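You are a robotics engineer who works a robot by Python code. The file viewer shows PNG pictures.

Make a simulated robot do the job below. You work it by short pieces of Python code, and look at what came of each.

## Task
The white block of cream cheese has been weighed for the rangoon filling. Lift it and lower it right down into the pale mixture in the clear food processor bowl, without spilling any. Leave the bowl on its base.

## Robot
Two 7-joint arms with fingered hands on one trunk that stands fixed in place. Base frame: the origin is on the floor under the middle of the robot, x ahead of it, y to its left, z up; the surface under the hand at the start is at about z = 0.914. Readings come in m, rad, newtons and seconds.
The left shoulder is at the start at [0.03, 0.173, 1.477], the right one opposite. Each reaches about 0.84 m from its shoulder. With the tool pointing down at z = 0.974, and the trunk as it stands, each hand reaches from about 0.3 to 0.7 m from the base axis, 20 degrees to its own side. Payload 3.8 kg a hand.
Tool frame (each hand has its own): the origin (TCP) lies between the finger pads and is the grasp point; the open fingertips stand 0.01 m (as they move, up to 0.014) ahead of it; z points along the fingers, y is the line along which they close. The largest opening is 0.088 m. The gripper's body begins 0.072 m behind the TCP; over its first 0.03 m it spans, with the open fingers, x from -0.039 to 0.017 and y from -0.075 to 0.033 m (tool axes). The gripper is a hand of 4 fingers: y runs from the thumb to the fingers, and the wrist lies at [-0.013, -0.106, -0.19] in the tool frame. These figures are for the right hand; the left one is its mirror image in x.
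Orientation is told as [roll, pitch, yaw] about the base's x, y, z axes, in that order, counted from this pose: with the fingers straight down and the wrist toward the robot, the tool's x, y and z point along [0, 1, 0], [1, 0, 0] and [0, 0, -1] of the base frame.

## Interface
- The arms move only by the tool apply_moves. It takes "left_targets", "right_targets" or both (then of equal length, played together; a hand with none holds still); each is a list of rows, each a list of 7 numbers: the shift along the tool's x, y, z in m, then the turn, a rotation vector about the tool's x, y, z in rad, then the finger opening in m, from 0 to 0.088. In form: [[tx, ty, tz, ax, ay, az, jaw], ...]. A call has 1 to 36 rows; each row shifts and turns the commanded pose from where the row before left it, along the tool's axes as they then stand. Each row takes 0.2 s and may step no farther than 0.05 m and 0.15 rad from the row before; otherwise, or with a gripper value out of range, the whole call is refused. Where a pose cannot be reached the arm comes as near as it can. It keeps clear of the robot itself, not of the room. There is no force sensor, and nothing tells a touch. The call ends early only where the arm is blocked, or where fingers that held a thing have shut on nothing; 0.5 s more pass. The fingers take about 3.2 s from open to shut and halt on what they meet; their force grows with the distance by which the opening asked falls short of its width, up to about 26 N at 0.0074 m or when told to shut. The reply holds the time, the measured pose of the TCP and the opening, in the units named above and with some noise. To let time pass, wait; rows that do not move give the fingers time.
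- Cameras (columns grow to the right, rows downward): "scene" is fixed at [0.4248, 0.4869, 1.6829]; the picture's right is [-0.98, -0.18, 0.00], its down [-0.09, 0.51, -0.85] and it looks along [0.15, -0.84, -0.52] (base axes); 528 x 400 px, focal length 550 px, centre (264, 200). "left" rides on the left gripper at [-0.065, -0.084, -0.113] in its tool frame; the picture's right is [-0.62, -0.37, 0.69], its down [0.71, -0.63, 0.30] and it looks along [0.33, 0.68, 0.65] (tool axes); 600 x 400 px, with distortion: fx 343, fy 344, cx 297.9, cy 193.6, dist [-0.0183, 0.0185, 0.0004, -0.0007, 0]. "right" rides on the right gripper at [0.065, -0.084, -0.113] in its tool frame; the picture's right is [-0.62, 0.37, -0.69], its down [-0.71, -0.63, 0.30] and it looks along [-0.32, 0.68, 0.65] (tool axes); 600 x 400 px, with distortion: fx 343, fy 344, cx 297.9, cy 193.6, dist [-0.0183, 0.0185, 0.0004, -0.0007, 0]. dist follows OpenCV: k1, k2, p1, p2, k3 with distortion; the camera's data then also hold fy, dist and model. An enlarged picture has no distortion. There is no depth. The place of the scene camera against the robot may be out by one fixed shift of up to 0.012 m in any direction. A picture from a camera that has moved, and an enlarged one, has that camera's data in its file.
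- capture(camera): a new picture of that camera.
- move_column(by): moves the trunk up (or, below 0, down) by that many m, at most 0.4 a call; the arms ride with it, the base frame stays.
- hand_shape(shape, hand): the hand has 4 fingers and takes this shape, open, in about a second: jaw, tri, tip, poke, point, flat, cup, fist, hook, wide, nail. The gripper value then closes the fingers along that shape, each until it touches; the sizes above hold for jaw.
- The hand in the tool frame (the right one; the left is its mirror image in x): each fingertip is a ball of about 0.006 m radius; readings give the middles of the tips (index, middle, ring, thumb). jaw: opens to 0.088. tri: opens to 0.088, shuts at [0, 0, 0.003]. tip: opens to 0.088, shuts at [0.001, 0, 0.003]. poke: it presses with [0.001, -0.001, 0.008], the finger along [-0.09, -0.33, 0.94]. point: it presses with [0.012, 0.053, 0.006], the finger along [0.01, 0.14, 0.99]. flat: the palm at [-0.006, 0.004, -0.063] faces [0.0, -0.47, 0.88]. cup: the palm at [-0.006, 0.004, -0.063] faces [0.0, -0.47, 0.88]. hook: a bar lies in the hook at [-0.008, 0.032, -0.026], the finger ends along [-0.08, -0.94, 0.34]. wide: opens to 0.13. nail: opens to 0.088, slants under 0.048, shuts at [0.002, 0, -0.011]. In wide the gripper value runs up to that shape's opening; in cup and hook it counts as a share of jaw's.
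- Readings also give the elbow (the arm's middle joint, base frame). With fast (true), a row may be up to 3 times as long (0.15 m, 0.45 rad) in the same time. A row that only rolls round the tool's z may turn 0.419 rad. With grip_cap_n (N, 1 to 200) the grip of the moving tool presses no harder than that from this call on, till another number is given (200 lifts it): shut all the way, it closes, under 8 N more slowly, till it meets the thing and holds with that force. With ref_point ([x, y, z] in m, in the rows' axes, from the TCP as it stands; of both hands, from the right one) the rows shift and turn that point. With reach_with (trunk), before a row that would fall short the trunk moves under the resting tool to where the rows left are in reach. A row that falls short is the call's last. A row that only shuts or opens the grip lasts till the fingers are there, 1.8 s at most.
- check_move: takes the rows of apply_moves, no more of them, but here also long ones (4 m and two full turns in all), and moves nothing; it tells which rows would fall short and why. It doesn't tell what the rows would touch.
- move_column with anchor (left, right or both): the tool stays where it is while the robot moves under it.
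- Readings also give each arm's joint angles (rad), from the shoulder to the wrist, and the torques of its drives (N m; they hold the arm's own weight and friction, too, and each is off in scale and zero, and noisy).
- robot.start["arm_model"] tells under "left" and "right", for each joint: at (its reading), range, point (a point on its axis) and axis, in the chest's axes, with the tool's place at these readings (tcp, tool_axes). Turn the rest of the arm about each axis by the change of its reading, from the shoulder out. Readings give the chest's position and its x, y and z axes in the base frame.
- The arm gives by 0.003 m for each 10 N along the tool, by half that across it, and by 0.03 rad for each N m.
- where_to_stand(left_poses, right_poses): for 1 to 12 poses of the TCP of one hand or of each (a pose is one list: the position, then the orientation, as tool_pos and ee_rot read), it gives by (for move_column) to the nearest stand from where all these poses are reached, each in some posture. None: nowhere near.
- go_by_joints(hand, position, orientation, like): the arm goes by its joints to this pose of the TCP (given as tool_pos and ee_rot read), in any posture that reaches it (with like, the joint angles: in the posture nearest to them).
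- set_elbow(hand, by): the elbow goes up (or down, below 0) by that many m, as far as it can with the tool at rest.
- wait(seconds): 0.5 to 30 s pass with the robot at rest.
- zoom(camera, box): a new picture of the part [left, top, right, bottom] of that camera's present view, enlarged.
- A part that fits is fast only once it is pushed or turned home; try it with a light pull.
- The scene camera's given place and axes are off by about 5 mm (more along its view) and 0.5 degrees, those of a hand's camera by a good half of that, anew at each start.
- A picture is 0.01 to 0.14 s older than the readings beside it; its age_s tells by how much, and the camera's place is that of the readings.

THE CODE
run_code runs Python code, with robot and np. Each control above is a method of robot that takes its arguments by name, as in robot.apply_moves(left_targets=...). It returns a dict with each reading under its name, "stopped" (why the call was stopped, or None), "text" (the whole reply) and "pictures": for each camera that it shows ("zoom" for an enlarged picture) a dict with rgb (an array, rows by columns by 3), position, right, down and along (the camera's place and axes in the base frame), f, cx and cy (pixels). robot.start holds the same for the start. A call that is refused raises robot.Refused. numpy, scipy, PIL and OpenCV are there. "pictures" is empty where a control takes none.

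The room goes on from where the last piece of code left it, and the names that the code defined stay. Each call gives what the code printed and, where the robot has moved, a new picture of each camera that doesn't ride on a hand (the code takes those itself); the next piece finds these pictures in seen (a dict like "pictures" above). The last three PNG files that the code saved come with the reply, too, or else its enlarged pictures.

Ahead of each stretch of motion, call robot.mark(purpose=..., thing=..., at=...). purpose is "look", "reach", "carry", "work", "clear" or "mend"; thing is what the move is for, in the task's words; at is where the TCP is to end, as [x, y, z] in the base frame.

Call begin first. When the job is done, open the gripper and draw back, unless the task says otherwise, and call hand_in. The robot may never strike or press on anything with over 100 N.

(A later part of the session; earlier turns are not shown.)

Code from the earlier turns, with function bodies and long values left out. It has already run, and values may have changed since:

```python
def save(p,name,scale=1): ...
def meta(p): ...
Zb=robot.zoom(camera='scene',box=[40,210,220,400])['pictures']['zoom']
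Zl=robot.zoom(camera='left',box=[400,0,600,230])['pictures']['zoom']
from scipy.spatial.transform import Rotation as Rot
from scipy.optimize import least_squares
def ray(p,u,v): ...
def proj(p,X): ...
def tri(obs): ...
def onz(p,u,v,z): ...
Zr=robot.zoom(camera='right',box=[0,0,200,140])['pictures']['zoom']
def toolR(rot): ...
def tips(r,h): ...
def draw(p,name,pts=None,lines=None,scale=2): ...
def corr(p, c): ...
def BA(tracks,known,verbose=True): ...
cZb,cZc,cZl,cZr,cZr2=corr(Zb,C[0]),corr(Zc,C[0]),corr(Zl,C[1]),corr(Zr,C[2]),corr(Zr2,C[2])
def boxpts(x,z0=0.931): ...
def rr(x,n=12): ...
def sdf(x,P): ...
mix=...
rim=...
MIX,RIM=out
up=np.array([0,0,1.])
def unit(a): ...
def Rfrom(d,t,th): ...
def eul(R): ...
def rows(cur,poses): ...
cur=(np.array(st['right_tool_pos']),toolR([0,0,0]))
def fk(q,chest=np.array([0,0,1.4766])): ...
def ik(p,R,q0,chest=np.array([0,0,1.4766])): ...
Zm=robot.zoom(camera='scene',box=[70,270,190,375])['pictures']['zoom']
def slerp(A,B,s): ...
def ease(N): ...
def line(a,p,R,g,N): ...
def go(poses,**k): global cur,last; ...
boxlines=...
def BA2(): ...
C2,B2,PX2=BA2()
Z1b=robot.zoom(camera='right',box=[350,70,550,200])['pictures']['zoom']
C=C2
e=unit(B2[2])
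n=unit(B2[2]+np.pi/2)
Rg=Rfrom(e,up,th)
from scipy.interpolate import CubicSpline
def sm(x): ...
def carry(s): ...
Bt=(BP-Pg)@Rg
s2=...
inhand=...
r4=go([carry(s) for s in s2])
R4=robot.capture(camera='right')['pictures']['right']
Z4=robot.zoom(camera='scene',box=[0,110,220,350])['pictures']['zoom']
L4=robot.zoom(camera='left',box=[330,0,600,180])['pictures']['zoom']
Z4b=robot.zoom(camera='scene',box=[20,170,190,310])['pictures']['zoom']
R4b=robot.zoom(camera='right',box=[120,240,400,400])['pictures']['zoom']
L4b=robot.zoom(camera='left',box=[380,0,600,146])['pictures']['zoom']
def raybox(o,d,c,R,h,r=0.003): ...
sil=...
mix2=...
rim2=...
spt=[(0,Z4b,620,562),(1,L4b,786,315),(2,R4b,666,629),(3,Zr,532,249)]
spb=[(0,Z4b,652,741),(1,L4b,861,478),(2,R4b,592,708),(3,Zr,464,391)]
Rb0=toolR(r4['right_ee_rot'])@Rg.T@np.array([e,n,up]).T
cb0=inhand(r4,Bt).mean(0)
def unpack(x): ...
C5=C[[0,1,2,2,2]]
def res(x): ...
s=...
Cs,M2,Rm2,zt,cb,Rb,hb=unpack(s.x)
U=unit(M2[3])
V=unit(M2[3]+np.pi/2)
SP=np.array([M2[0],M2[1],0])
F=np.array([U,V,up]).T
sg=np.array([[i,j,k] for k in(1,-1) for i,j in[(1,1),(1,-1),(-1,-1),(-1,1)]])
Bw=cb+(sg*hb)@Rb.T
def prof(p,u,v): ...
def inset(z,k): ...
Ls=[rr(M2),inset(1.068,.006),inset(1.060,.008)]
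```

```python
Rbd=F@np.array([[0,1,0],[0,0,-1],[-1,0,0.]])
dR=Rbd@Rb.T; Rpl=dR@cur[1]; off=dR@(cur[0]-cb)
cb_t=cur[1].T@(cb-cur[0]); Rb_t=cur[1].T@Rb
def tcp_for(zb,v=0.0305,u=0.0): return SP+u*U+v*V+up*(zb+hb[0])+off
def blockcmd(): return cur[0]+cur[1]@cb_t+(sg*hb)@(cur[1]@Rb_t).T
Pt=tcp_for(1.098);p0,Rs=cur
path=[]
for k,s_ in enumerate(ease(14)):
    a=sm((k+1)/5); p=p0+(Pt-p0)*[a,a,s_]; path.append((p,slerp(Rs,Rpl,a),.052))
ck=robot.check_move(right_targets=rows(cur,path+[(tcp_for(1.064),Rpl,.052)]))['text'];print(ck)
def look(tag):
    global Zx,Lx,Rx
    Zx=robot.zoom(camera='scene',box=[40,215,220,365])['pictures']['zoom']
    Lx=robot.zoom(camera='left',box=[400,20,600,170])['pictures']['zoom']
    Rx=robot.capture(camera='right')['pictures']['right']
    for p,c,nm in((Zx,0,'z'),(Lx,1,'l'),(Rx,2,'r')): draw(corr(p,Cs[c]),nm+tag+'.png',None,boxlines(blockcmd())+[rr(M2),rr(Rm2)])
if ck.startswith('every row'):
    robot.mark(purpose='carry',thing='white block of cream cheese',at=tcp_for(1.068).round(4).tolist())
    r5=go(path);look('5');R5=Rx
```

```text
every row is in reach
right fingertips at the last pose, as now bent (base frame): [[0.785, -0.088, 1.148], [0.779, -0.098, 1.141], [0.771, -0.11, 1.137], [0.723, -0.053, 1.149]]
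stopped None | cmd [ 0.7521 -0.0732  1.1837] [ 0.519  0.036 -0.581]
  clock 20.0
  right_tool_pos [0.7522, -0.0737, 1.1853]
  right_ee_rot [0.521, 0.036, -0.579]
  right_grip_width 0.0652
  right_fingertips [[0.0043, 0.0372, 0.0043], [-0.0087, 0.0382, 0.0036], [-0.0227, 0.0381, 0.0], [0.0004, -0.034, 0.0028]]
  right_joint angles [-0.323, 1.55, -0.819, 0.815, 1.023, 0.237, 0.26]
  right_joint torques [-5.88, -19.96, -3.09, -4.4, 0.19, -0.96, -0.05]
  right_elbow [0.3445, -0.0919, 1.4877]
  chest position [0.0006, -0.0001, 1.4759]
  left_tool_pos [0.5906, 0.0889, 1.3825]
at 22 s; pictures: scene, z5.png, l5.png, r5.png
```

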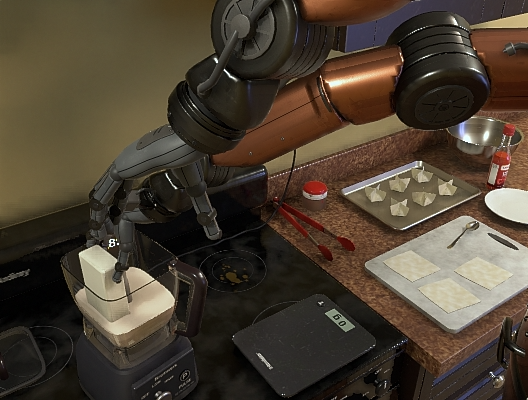

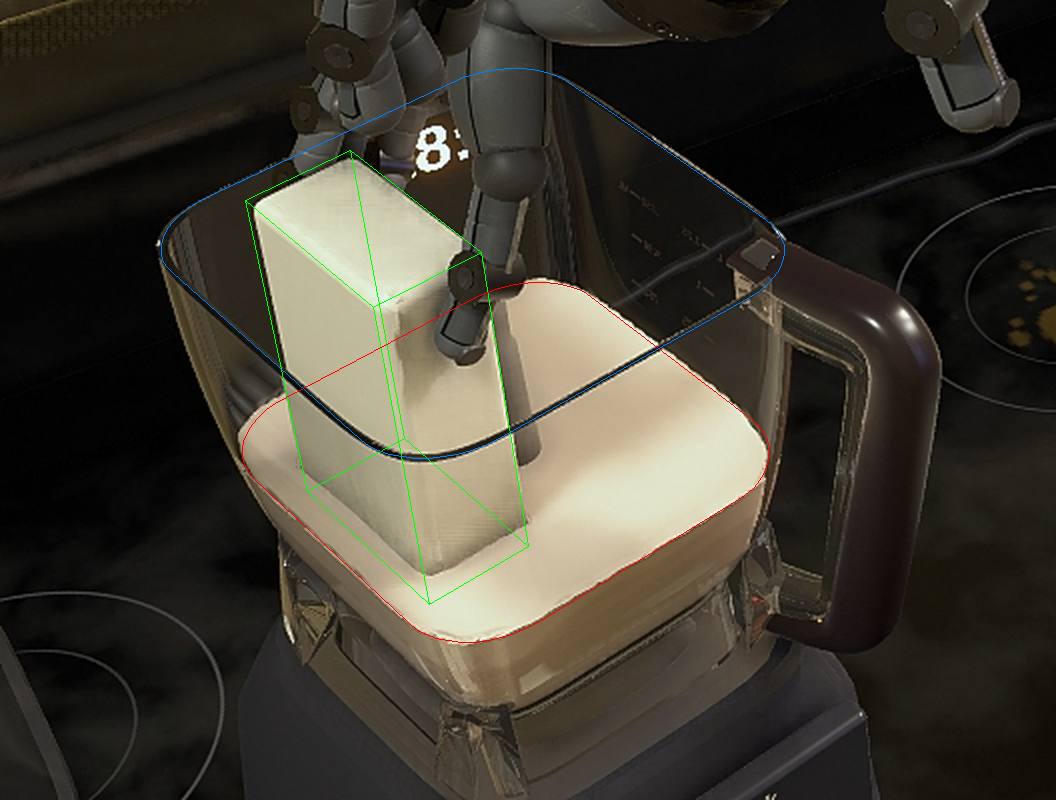

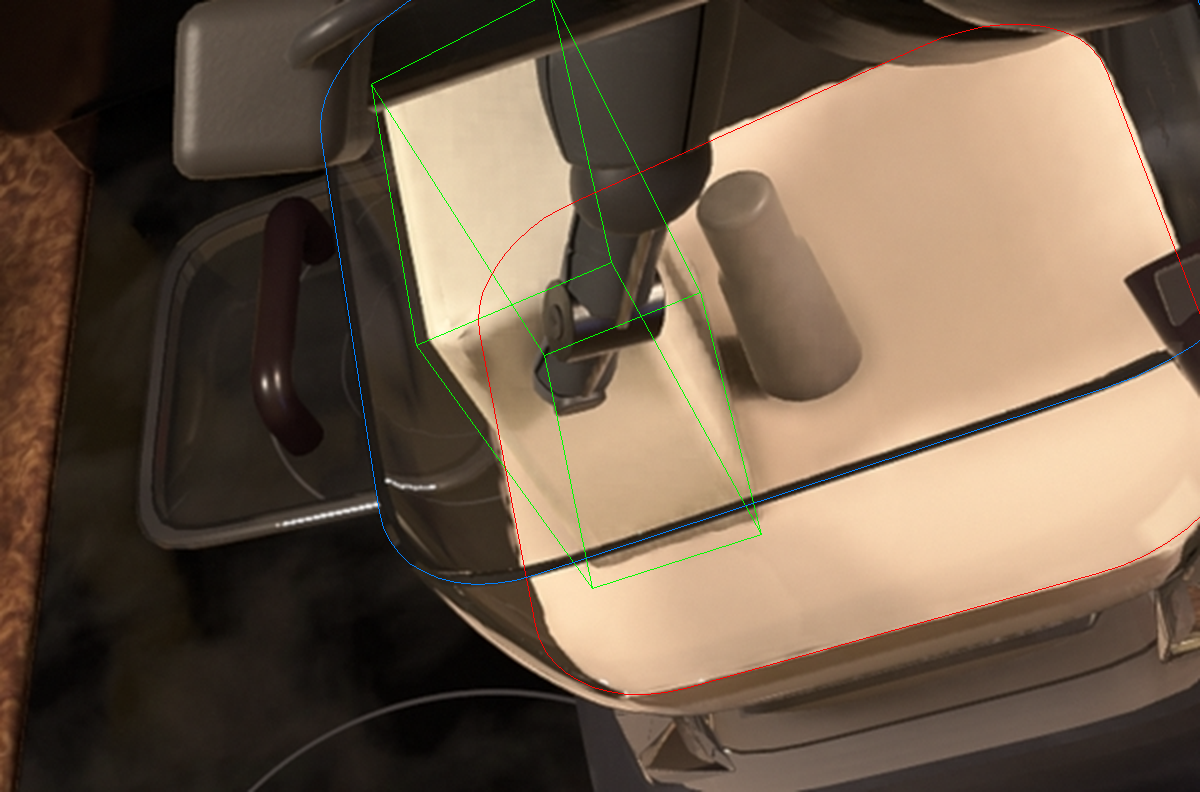

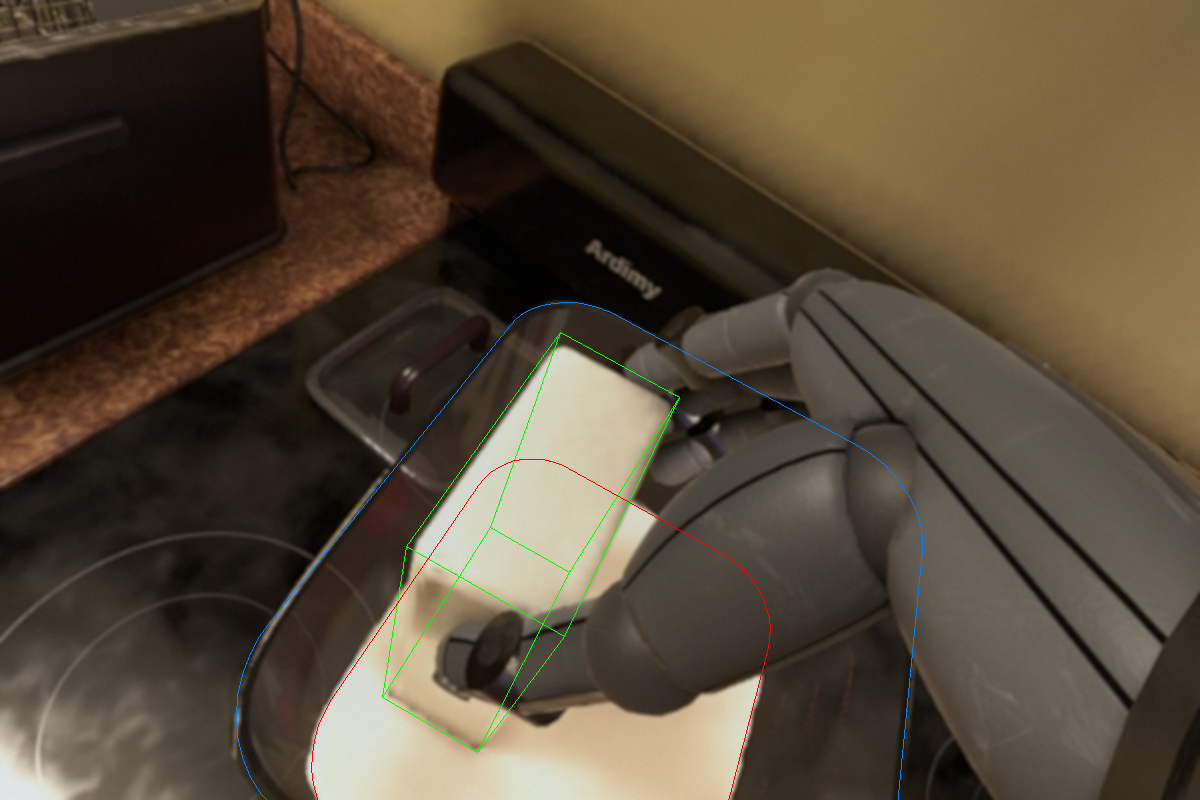

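```python
robot.mark(purpose='carry',thing='white block of cream cheese',at=tcp_for(1.068).round(4).tolist())
T0=np.array(r5['right_joint torques'])
for zb,N in((1.086,4),(1.076,4),(1.069,3)):
    r6=go(line(cur,tcp_for(zb,v=0.030),Rpl,.052,N))
    dT=np.array(r6['right_joint torques'])-T0;print(zb,'dT',dT.round(2))
    if r6['stopped'] or dT[1]>2.2 or dT[5]>0.35: break
look('6')
```

```text
stopped None | cmd [ 0.7518 -0.0736  1.1717] [ 0.519  0.036 -0.581]
  clock 23.3
  right_tool_pos [0.7513, -0.0746, 1.1725]
  right_ee_rot [0.519, 0.035, -0.578]
  right_grip_width 0.0651
  right_fingertips [[0.0048, 0.037, 0.0049], [-0.0087, 0.0382, 0.0036], [-0.0227, 0.0381, 0.0], [0.0004, -0.034, 0.0028]]
  right_joint angles [-0.305, 1.581, -0.82, 0.784, 1.021, 0.232, 0.271]
  right_joint torques [-6.19, -20.16, -3.49, -4.76, 0.19, -0.87, 0.01]
  right_elbow [0.3436, -0.0952, 1.4768]
  chest position [0.0006, -0.0001, 1.4759]
  left_tool_pos [0.5906, 0.0889, 1.3825]
1.086 dT [-0.31 -0.2  -0.4  -0.36  0.    0.09  0.06]
stopped None | cmd [ 0.7518 -0.0736  1.1617] [ 0.519  0.036 -0.581]
  clock 24.6
  right_tool_pos [0.7511, -0.074, 1.1623]
  right_ee_rot [0.519, 0.035, -0.578]
  right_grip_width 0.0651
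  right_fingertips [[0.0048, 0.037, 0.0049], [-0.0087, 0.0382, 0.0036], [-0.0227, 0.0381, 0.0], [0.0004, -0.034, 0.0028]]
  right_joint angles [-0.295, 1.604, -0.822, 0.761, 1.021, 0.225, 0.278]
  right_joint torques [-6.22, -19.86, -3.21, -4.88, 0.16, -0.82, 0.04]
  right_elbow [0.345, -0.0952, 1.4651]
  chest position [0.0006, -0.0001, 1.4759]
  left_tool_pos [0.5906, 0.0889, 1.3825]
1.076 dT [-0.34  0.1  -0.12 -0.48 -0.03  0.14  0.09]
stopped None | cmd [ 0.7518 -0.0736  1.1547] [ 0.519  0.036 -0.581]
  clock 26.0
  right_tool_pos [0.7503, -0.0747, 1.1551]
  right_ee_rot [0.519, 0.032, -0.581]
  right_grip_width 0.0651
  right_fingertips [[0.0048, 0.037, 0.0049], [-0.0087, 0.0382, 0.0036], [-0.0227, 0.0381, 0.0], [0.0004, -0.034, 0.0028]]
  right_joint angles [-0.286, 1.616, -0.817, 0.752, 1.019, 0.216, 0.278]
  right_joint torques [-6.45, -18.84, -2.88, -4.12, 0.16, -0.7, 0.02]
  right_elbow [0.3422, -0.0979, 1.4652]
  chest position [0.0004, -0.0002, 1.4759]
  left_tool_pos [0.5903, 0.0888, 1.3826]
1.069 dT [-0.57  1.12  0.21  0.28 -0.03  0.26  0.07]
at 27 s; pictures: scene, z6.png, l6.png, r6.png
```

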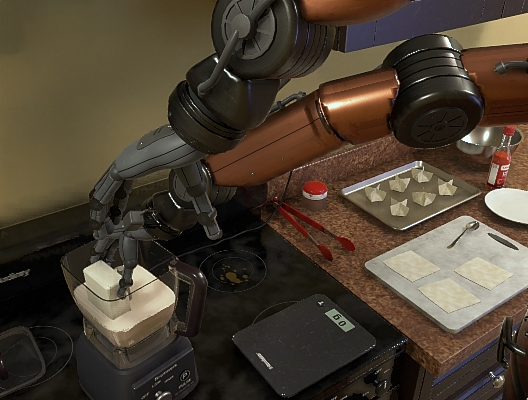

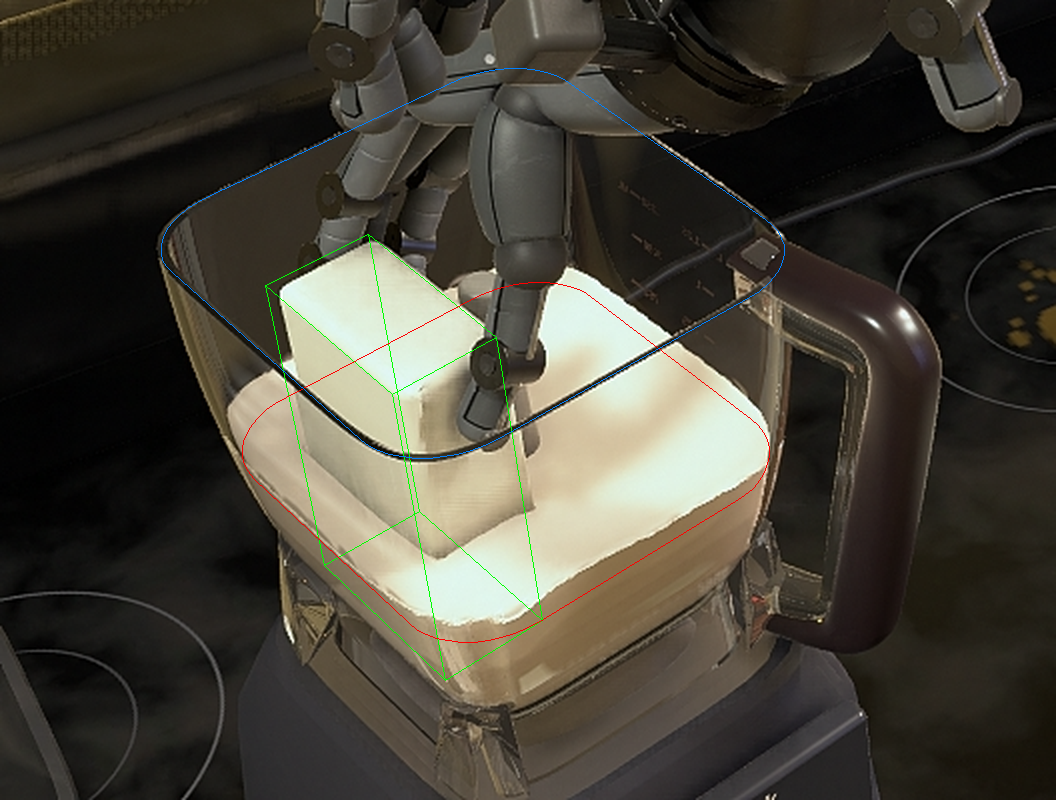

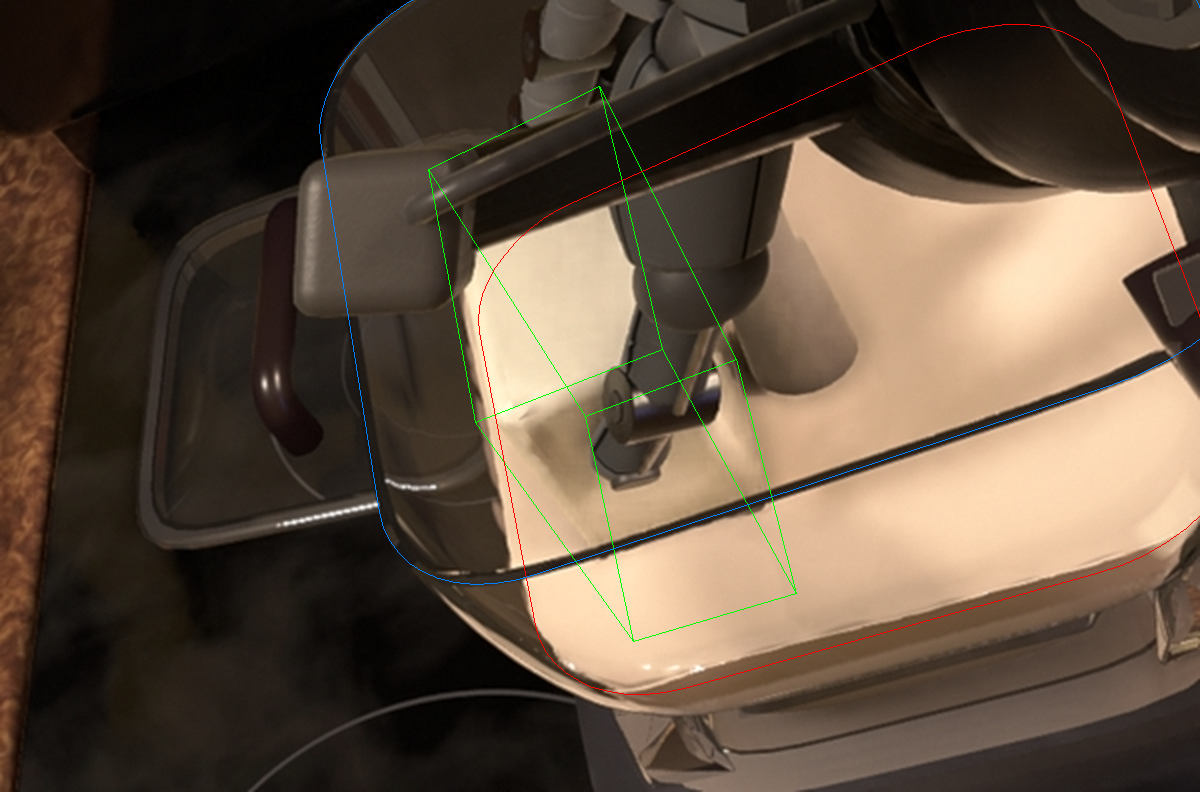

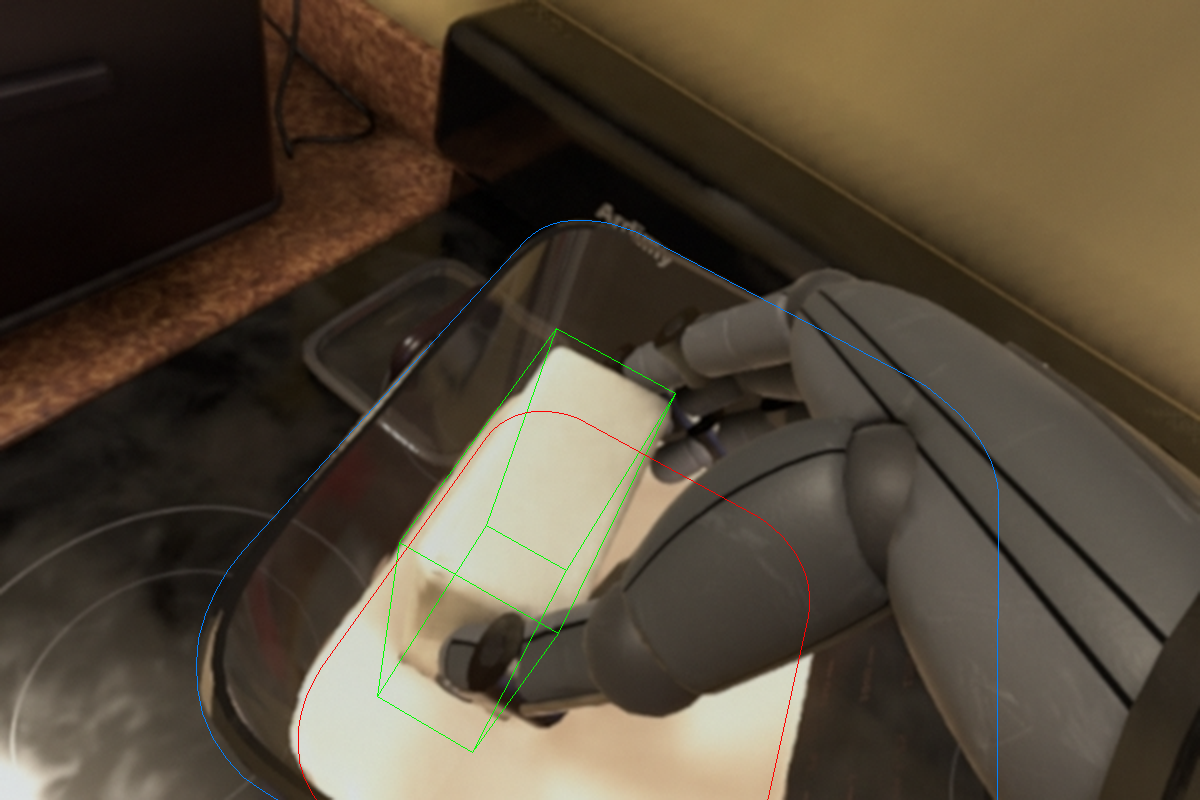

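```python
robot.mark(purpose='carry',thing='white block of cream cheese',at=tcp_for(1.065,v=0.030).round(4).tolist())
r7=go(line(cur,tcp_for(1.065,v=0.030),Rpl,.052,3))
print('dT',(np.array(r7['right_joint torques'])-T0).round(2))
look('7')
```

```text
stopped None | cmd [ 0.7518 -0.0736  1.1507] [ 0.519  0.036 -0.581]
  clock 27.4
  right_tool_pos [0.7498, -0.0751, 1.1547]
  right_ee_rot [0.519, 0.033, -0.579]
  right_grip_width 0.0649
  right_fingertips [[0.0057, 0.0376, 0.0052], [-0.0101, 0.0384, 0.0034], [-0.0227, 0.0381, 0.0], [0.0004, -0.034, 0.0028]]
  right_joint angles [-0.283, 1.62, -0.813, 0.745, 1.019, 0.213, 0.274]
  right_joint torques [-5.32, -16.23, -1.84, -2.37, 0.12, -0.21, -0.06]
  right_elbow [0.3435, -0.0969, 1.4615]
  chest position [-0.0011, -0.0006, 1.4763]
  left_tool_pos [0.5891, 0.0882, 1.382]
dT [ 0.56  3.73  1.25  2.03 -0.07  0.75 -0.01]
at 27 s; pictures: scene, z7.png, l7.png, r7.png
```

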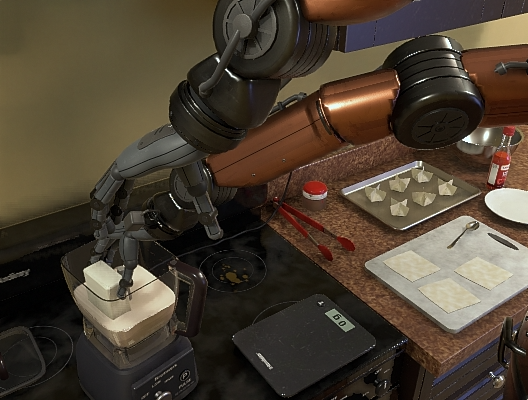

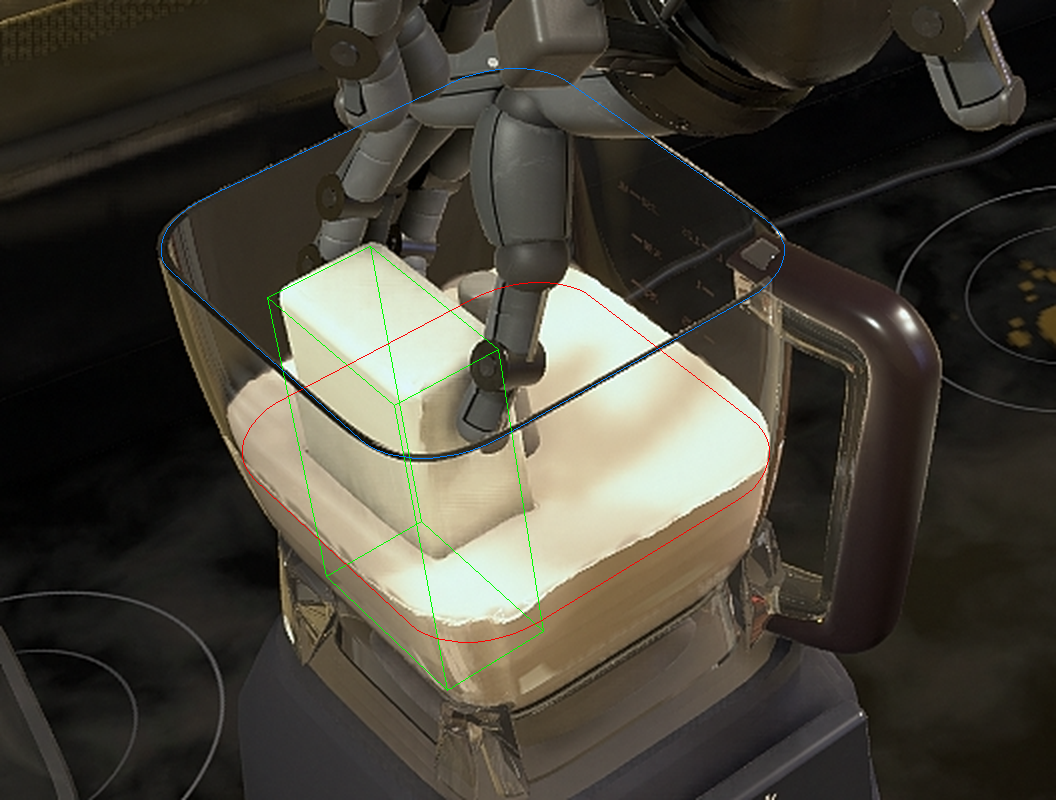

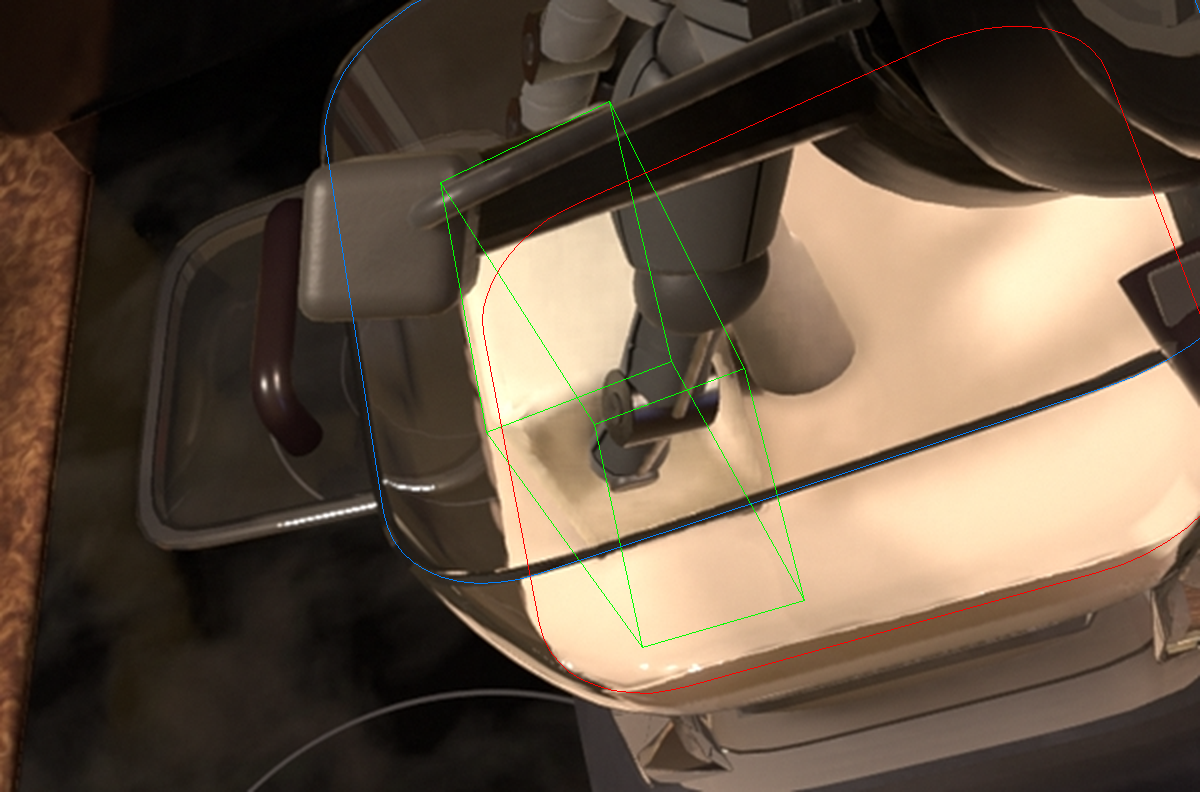

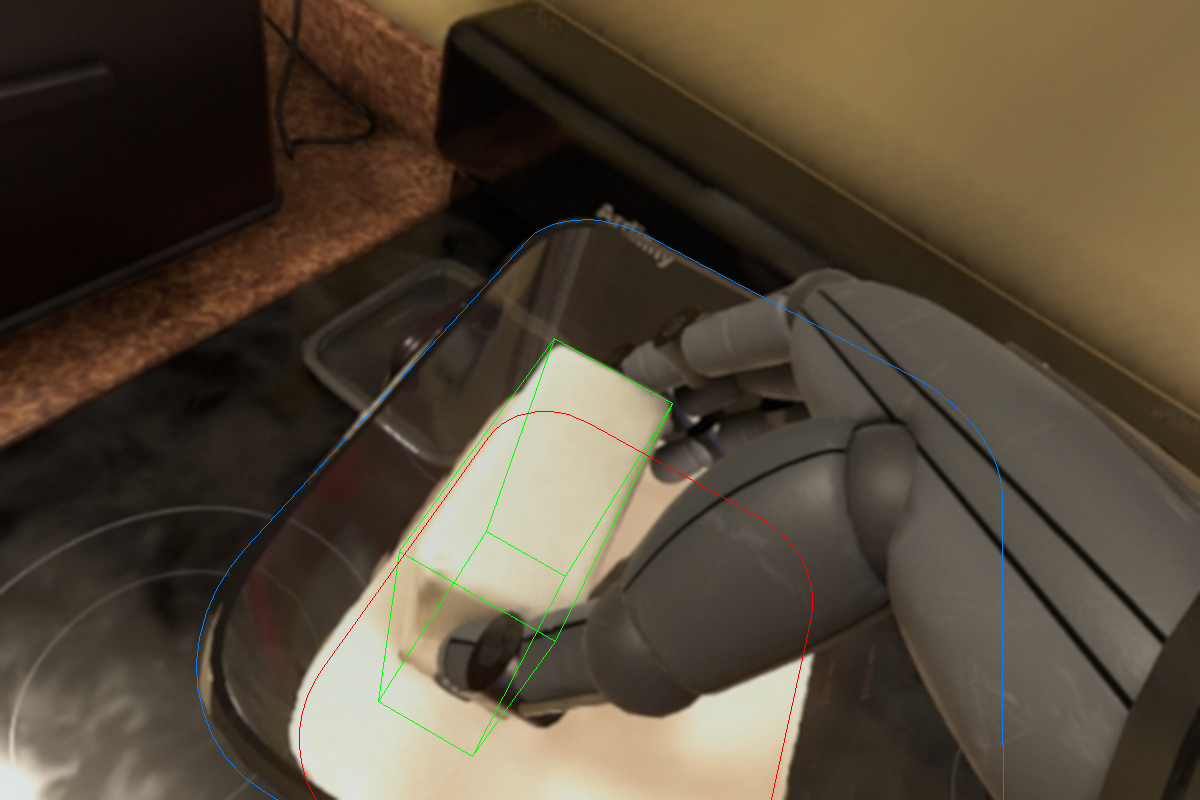

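```python
p0=cur[0];Pend=np.array([.67,-.135,1.32])
W=np.array([p0,p0+[0,0,.03],p0+[-.001,-.001,.065],p0+[-.025,-.02,.125],Pend])
sW=np.r_[0,np.cumsum(np.linalg.norm(np.diff(W,axis=0),axis=1))];sp2=CubicSpline(sW,W,bc_type='natural')
path=[(p0,Rpl,.078),(p0,Rpl,.078)]
for s_ in ease(14):
    p=sp2(s_*sW[-1]);path.append((p,Rpl,.078 if p[2]<1.21 else min(.088,path[-1][2]+.005)))
ck=robot.check_move(right_targets=rows(cur,path))['text'];print(ck)
if ck.startswith('every row'):
    robot.mark(purpose='clear',thing='white block of cream cheese',at=Pend.tolist())
    r8=go(path)
    Z8=robot.zoom(camera='scene',box=[30,210,240,400])['pictures']['zoom'];save(Z8,'z8.png',2)
    L8=robot.zoom(camera='left',box=[380,0,600,200])['pictures']['zoom'];draw(corr(L8,Cs[1]),'l8.png',None,[rr(Rm2)])
    R8=robot.capture(camera='right')['pictures']['right'];save(R8,'r8.png',2)
```

```text
every row is in reach
right fingertips at the last pose, as now bent (base frame): [[0.703, -0.149, 1.317], [0.697, -0.161, 1.31], [0.689, -0.172, 1.307], [0.641, -0.115, 1.319]]
stopped None | cmd [ 0.67  -0.135  1.32 ] [ 0.519  0.036 -0.581]
  clock 31.6
  right_tool_pos [0.6704, -0.1349, 1.321]
  right_ee_rot [0.519, 0.035, -0.581]
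  right_grip_width 0.0854
  right_fingertips [[0.0056, 0.0497, 0.0025], [-0.0087, 0.0503, 0.0045], [-0.0238, 0.0495, -0.0006], [0.0003, -0.0495, 0.0009]]
  right_joint angles [-0.323, 0.892, -0.473, 1.525, 0.998, 0.017, -0.209]
  right_joint torques [-4.72, -14.92, -0.65, -4.14, -0.01, -0.34, -0.09]
  right_elbow [0.29, -0.1664, 1.6699]
  chest position [0.0006, 0.001, 1.4759]
  left_tool_pos [0.5918, 0.0895, 1.3831]
at 32 s; pictures: scene, z8.png, l8.png, r8.png
```

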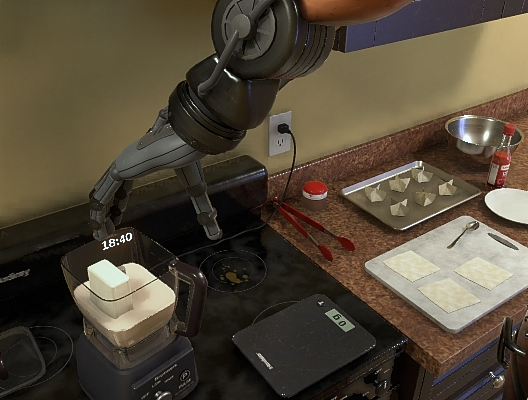

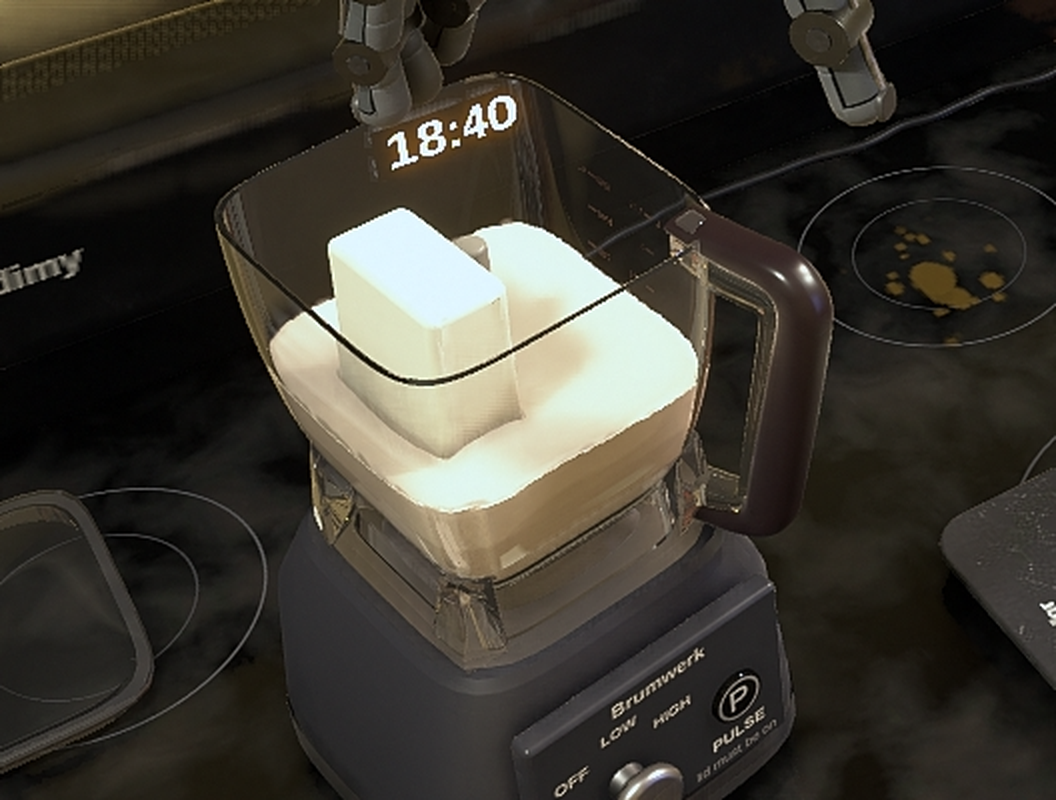

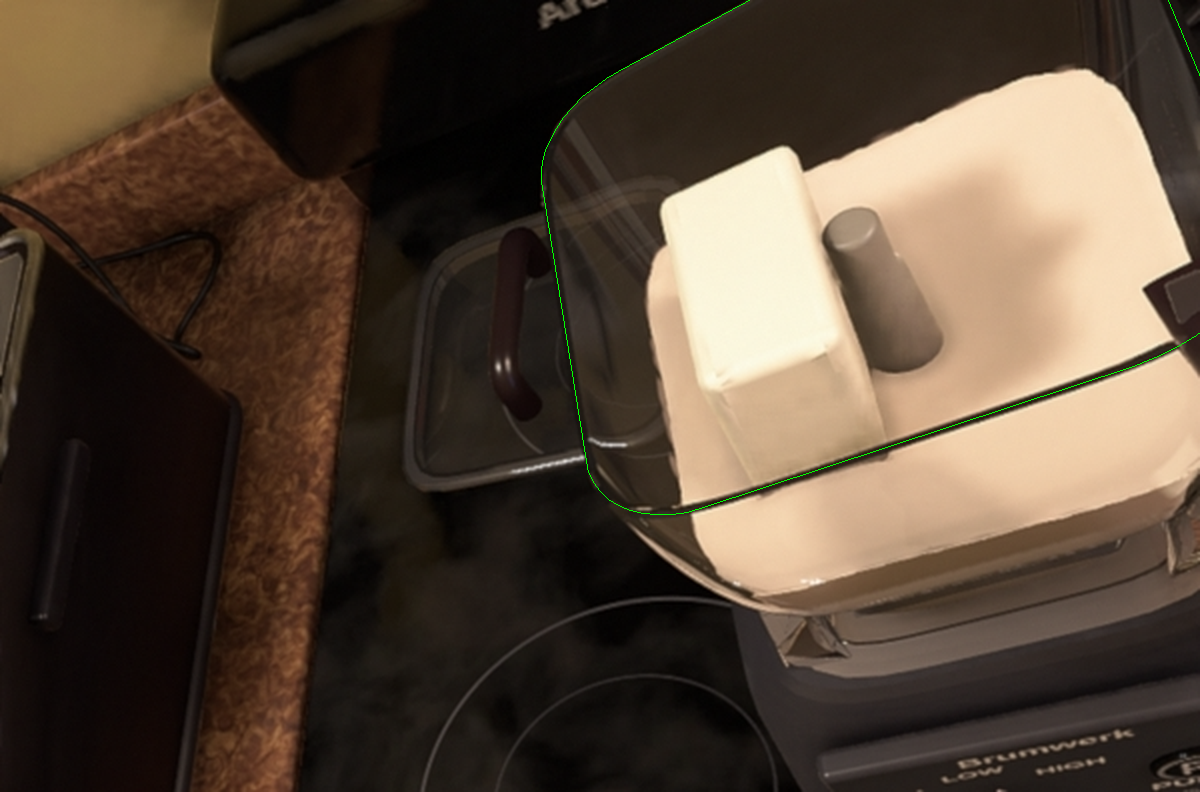

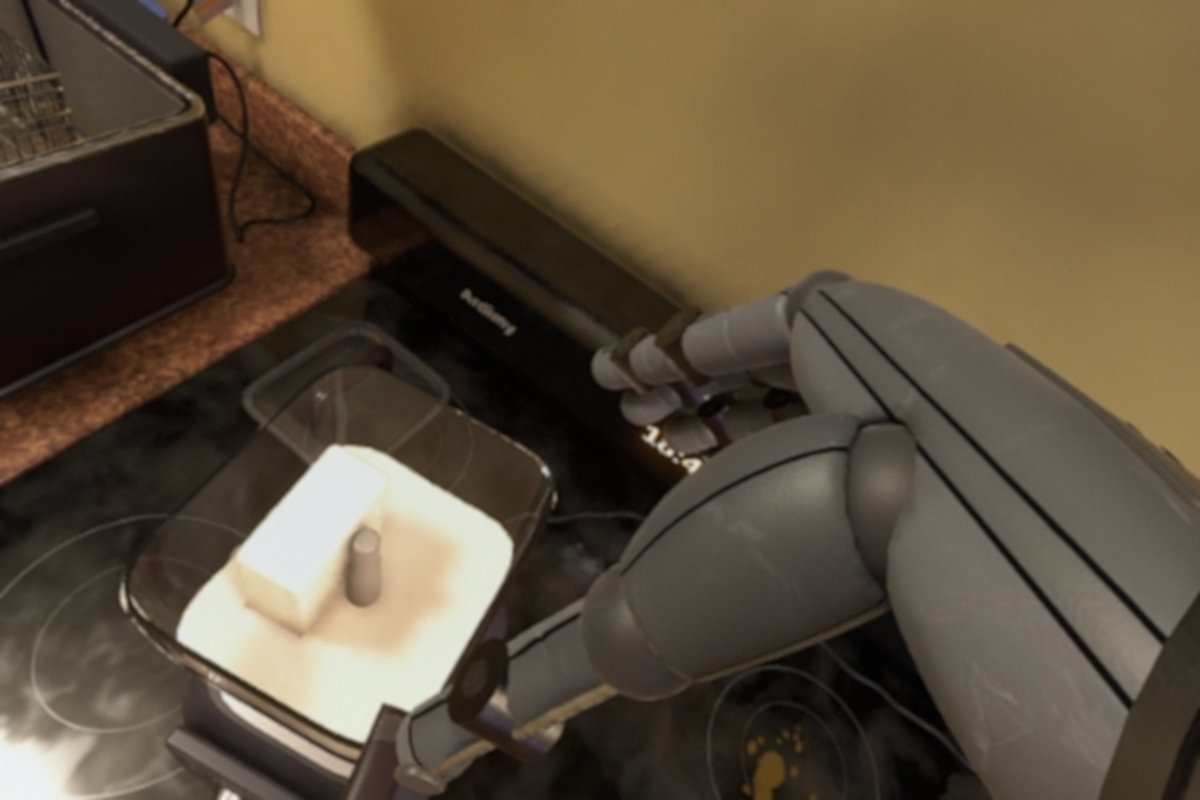

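```python
a,b=corr(Z8,Cs[0]),corr(L8,Cs[1])
for (u,v),(u2,v2) in[((329,240),(664,200)),((402,208),(789,147)),((432,325),(708,385)),((504,287),(836,343))]: print(tri([(a,u/2,v/2),(b,u2/2,v2/2)]))
robot.wait(seconds=2)
Z9=robot.zoom(camera='scene',box=[30,210,240,400])['pictures']['zoom'];draw(corr(Z9,Cs[0]),'z9.png',None,[rr(Rm2)])
```

```text
(array([ 0.7813, -0.0811,  1.1714]), [0.0005, 0.0005])
(array([ 0.7655, -0.1054,  1.1689]), [0.0008, 0.0008])
(array([ 0.7302, -0.0481,  1.1697]), [0.0001, 0.0001])
(array([ 0.7132, -0.0698,  1.1704]), [0.0004, 0.0004])
at 34 s; pictures: scene, z9.png
```

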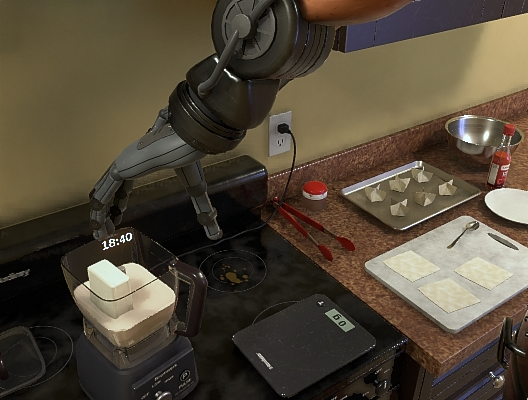

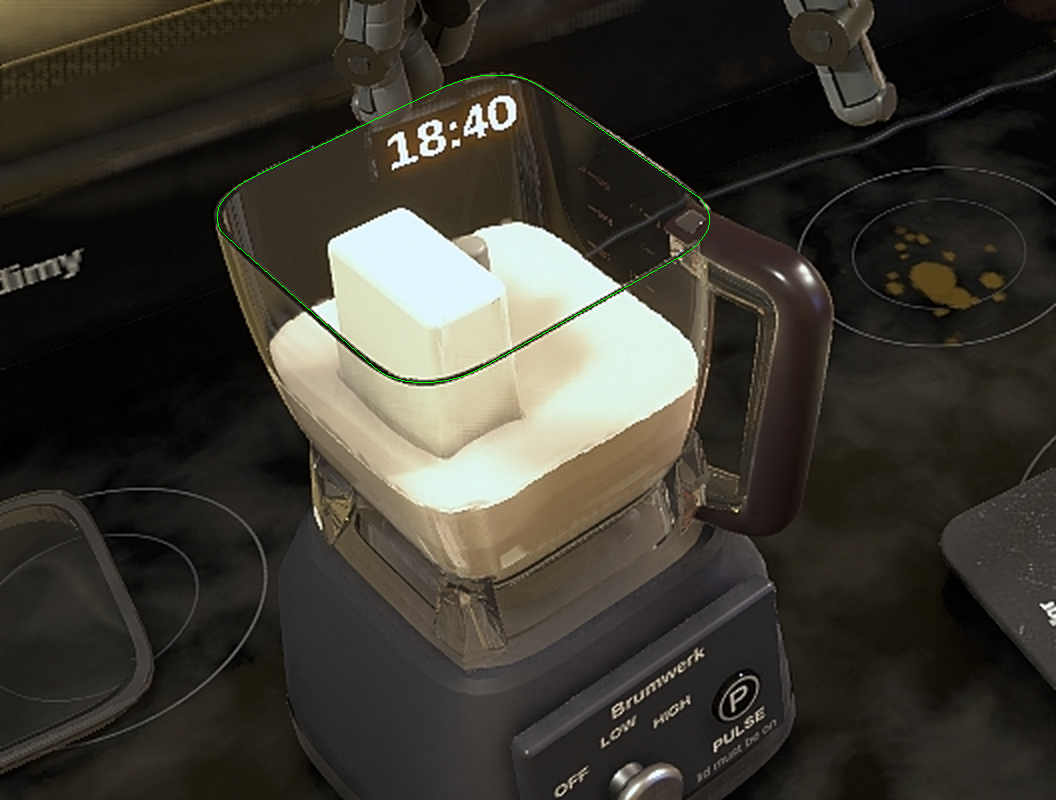

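Request:
hand_in()

```text
Handed in.
```

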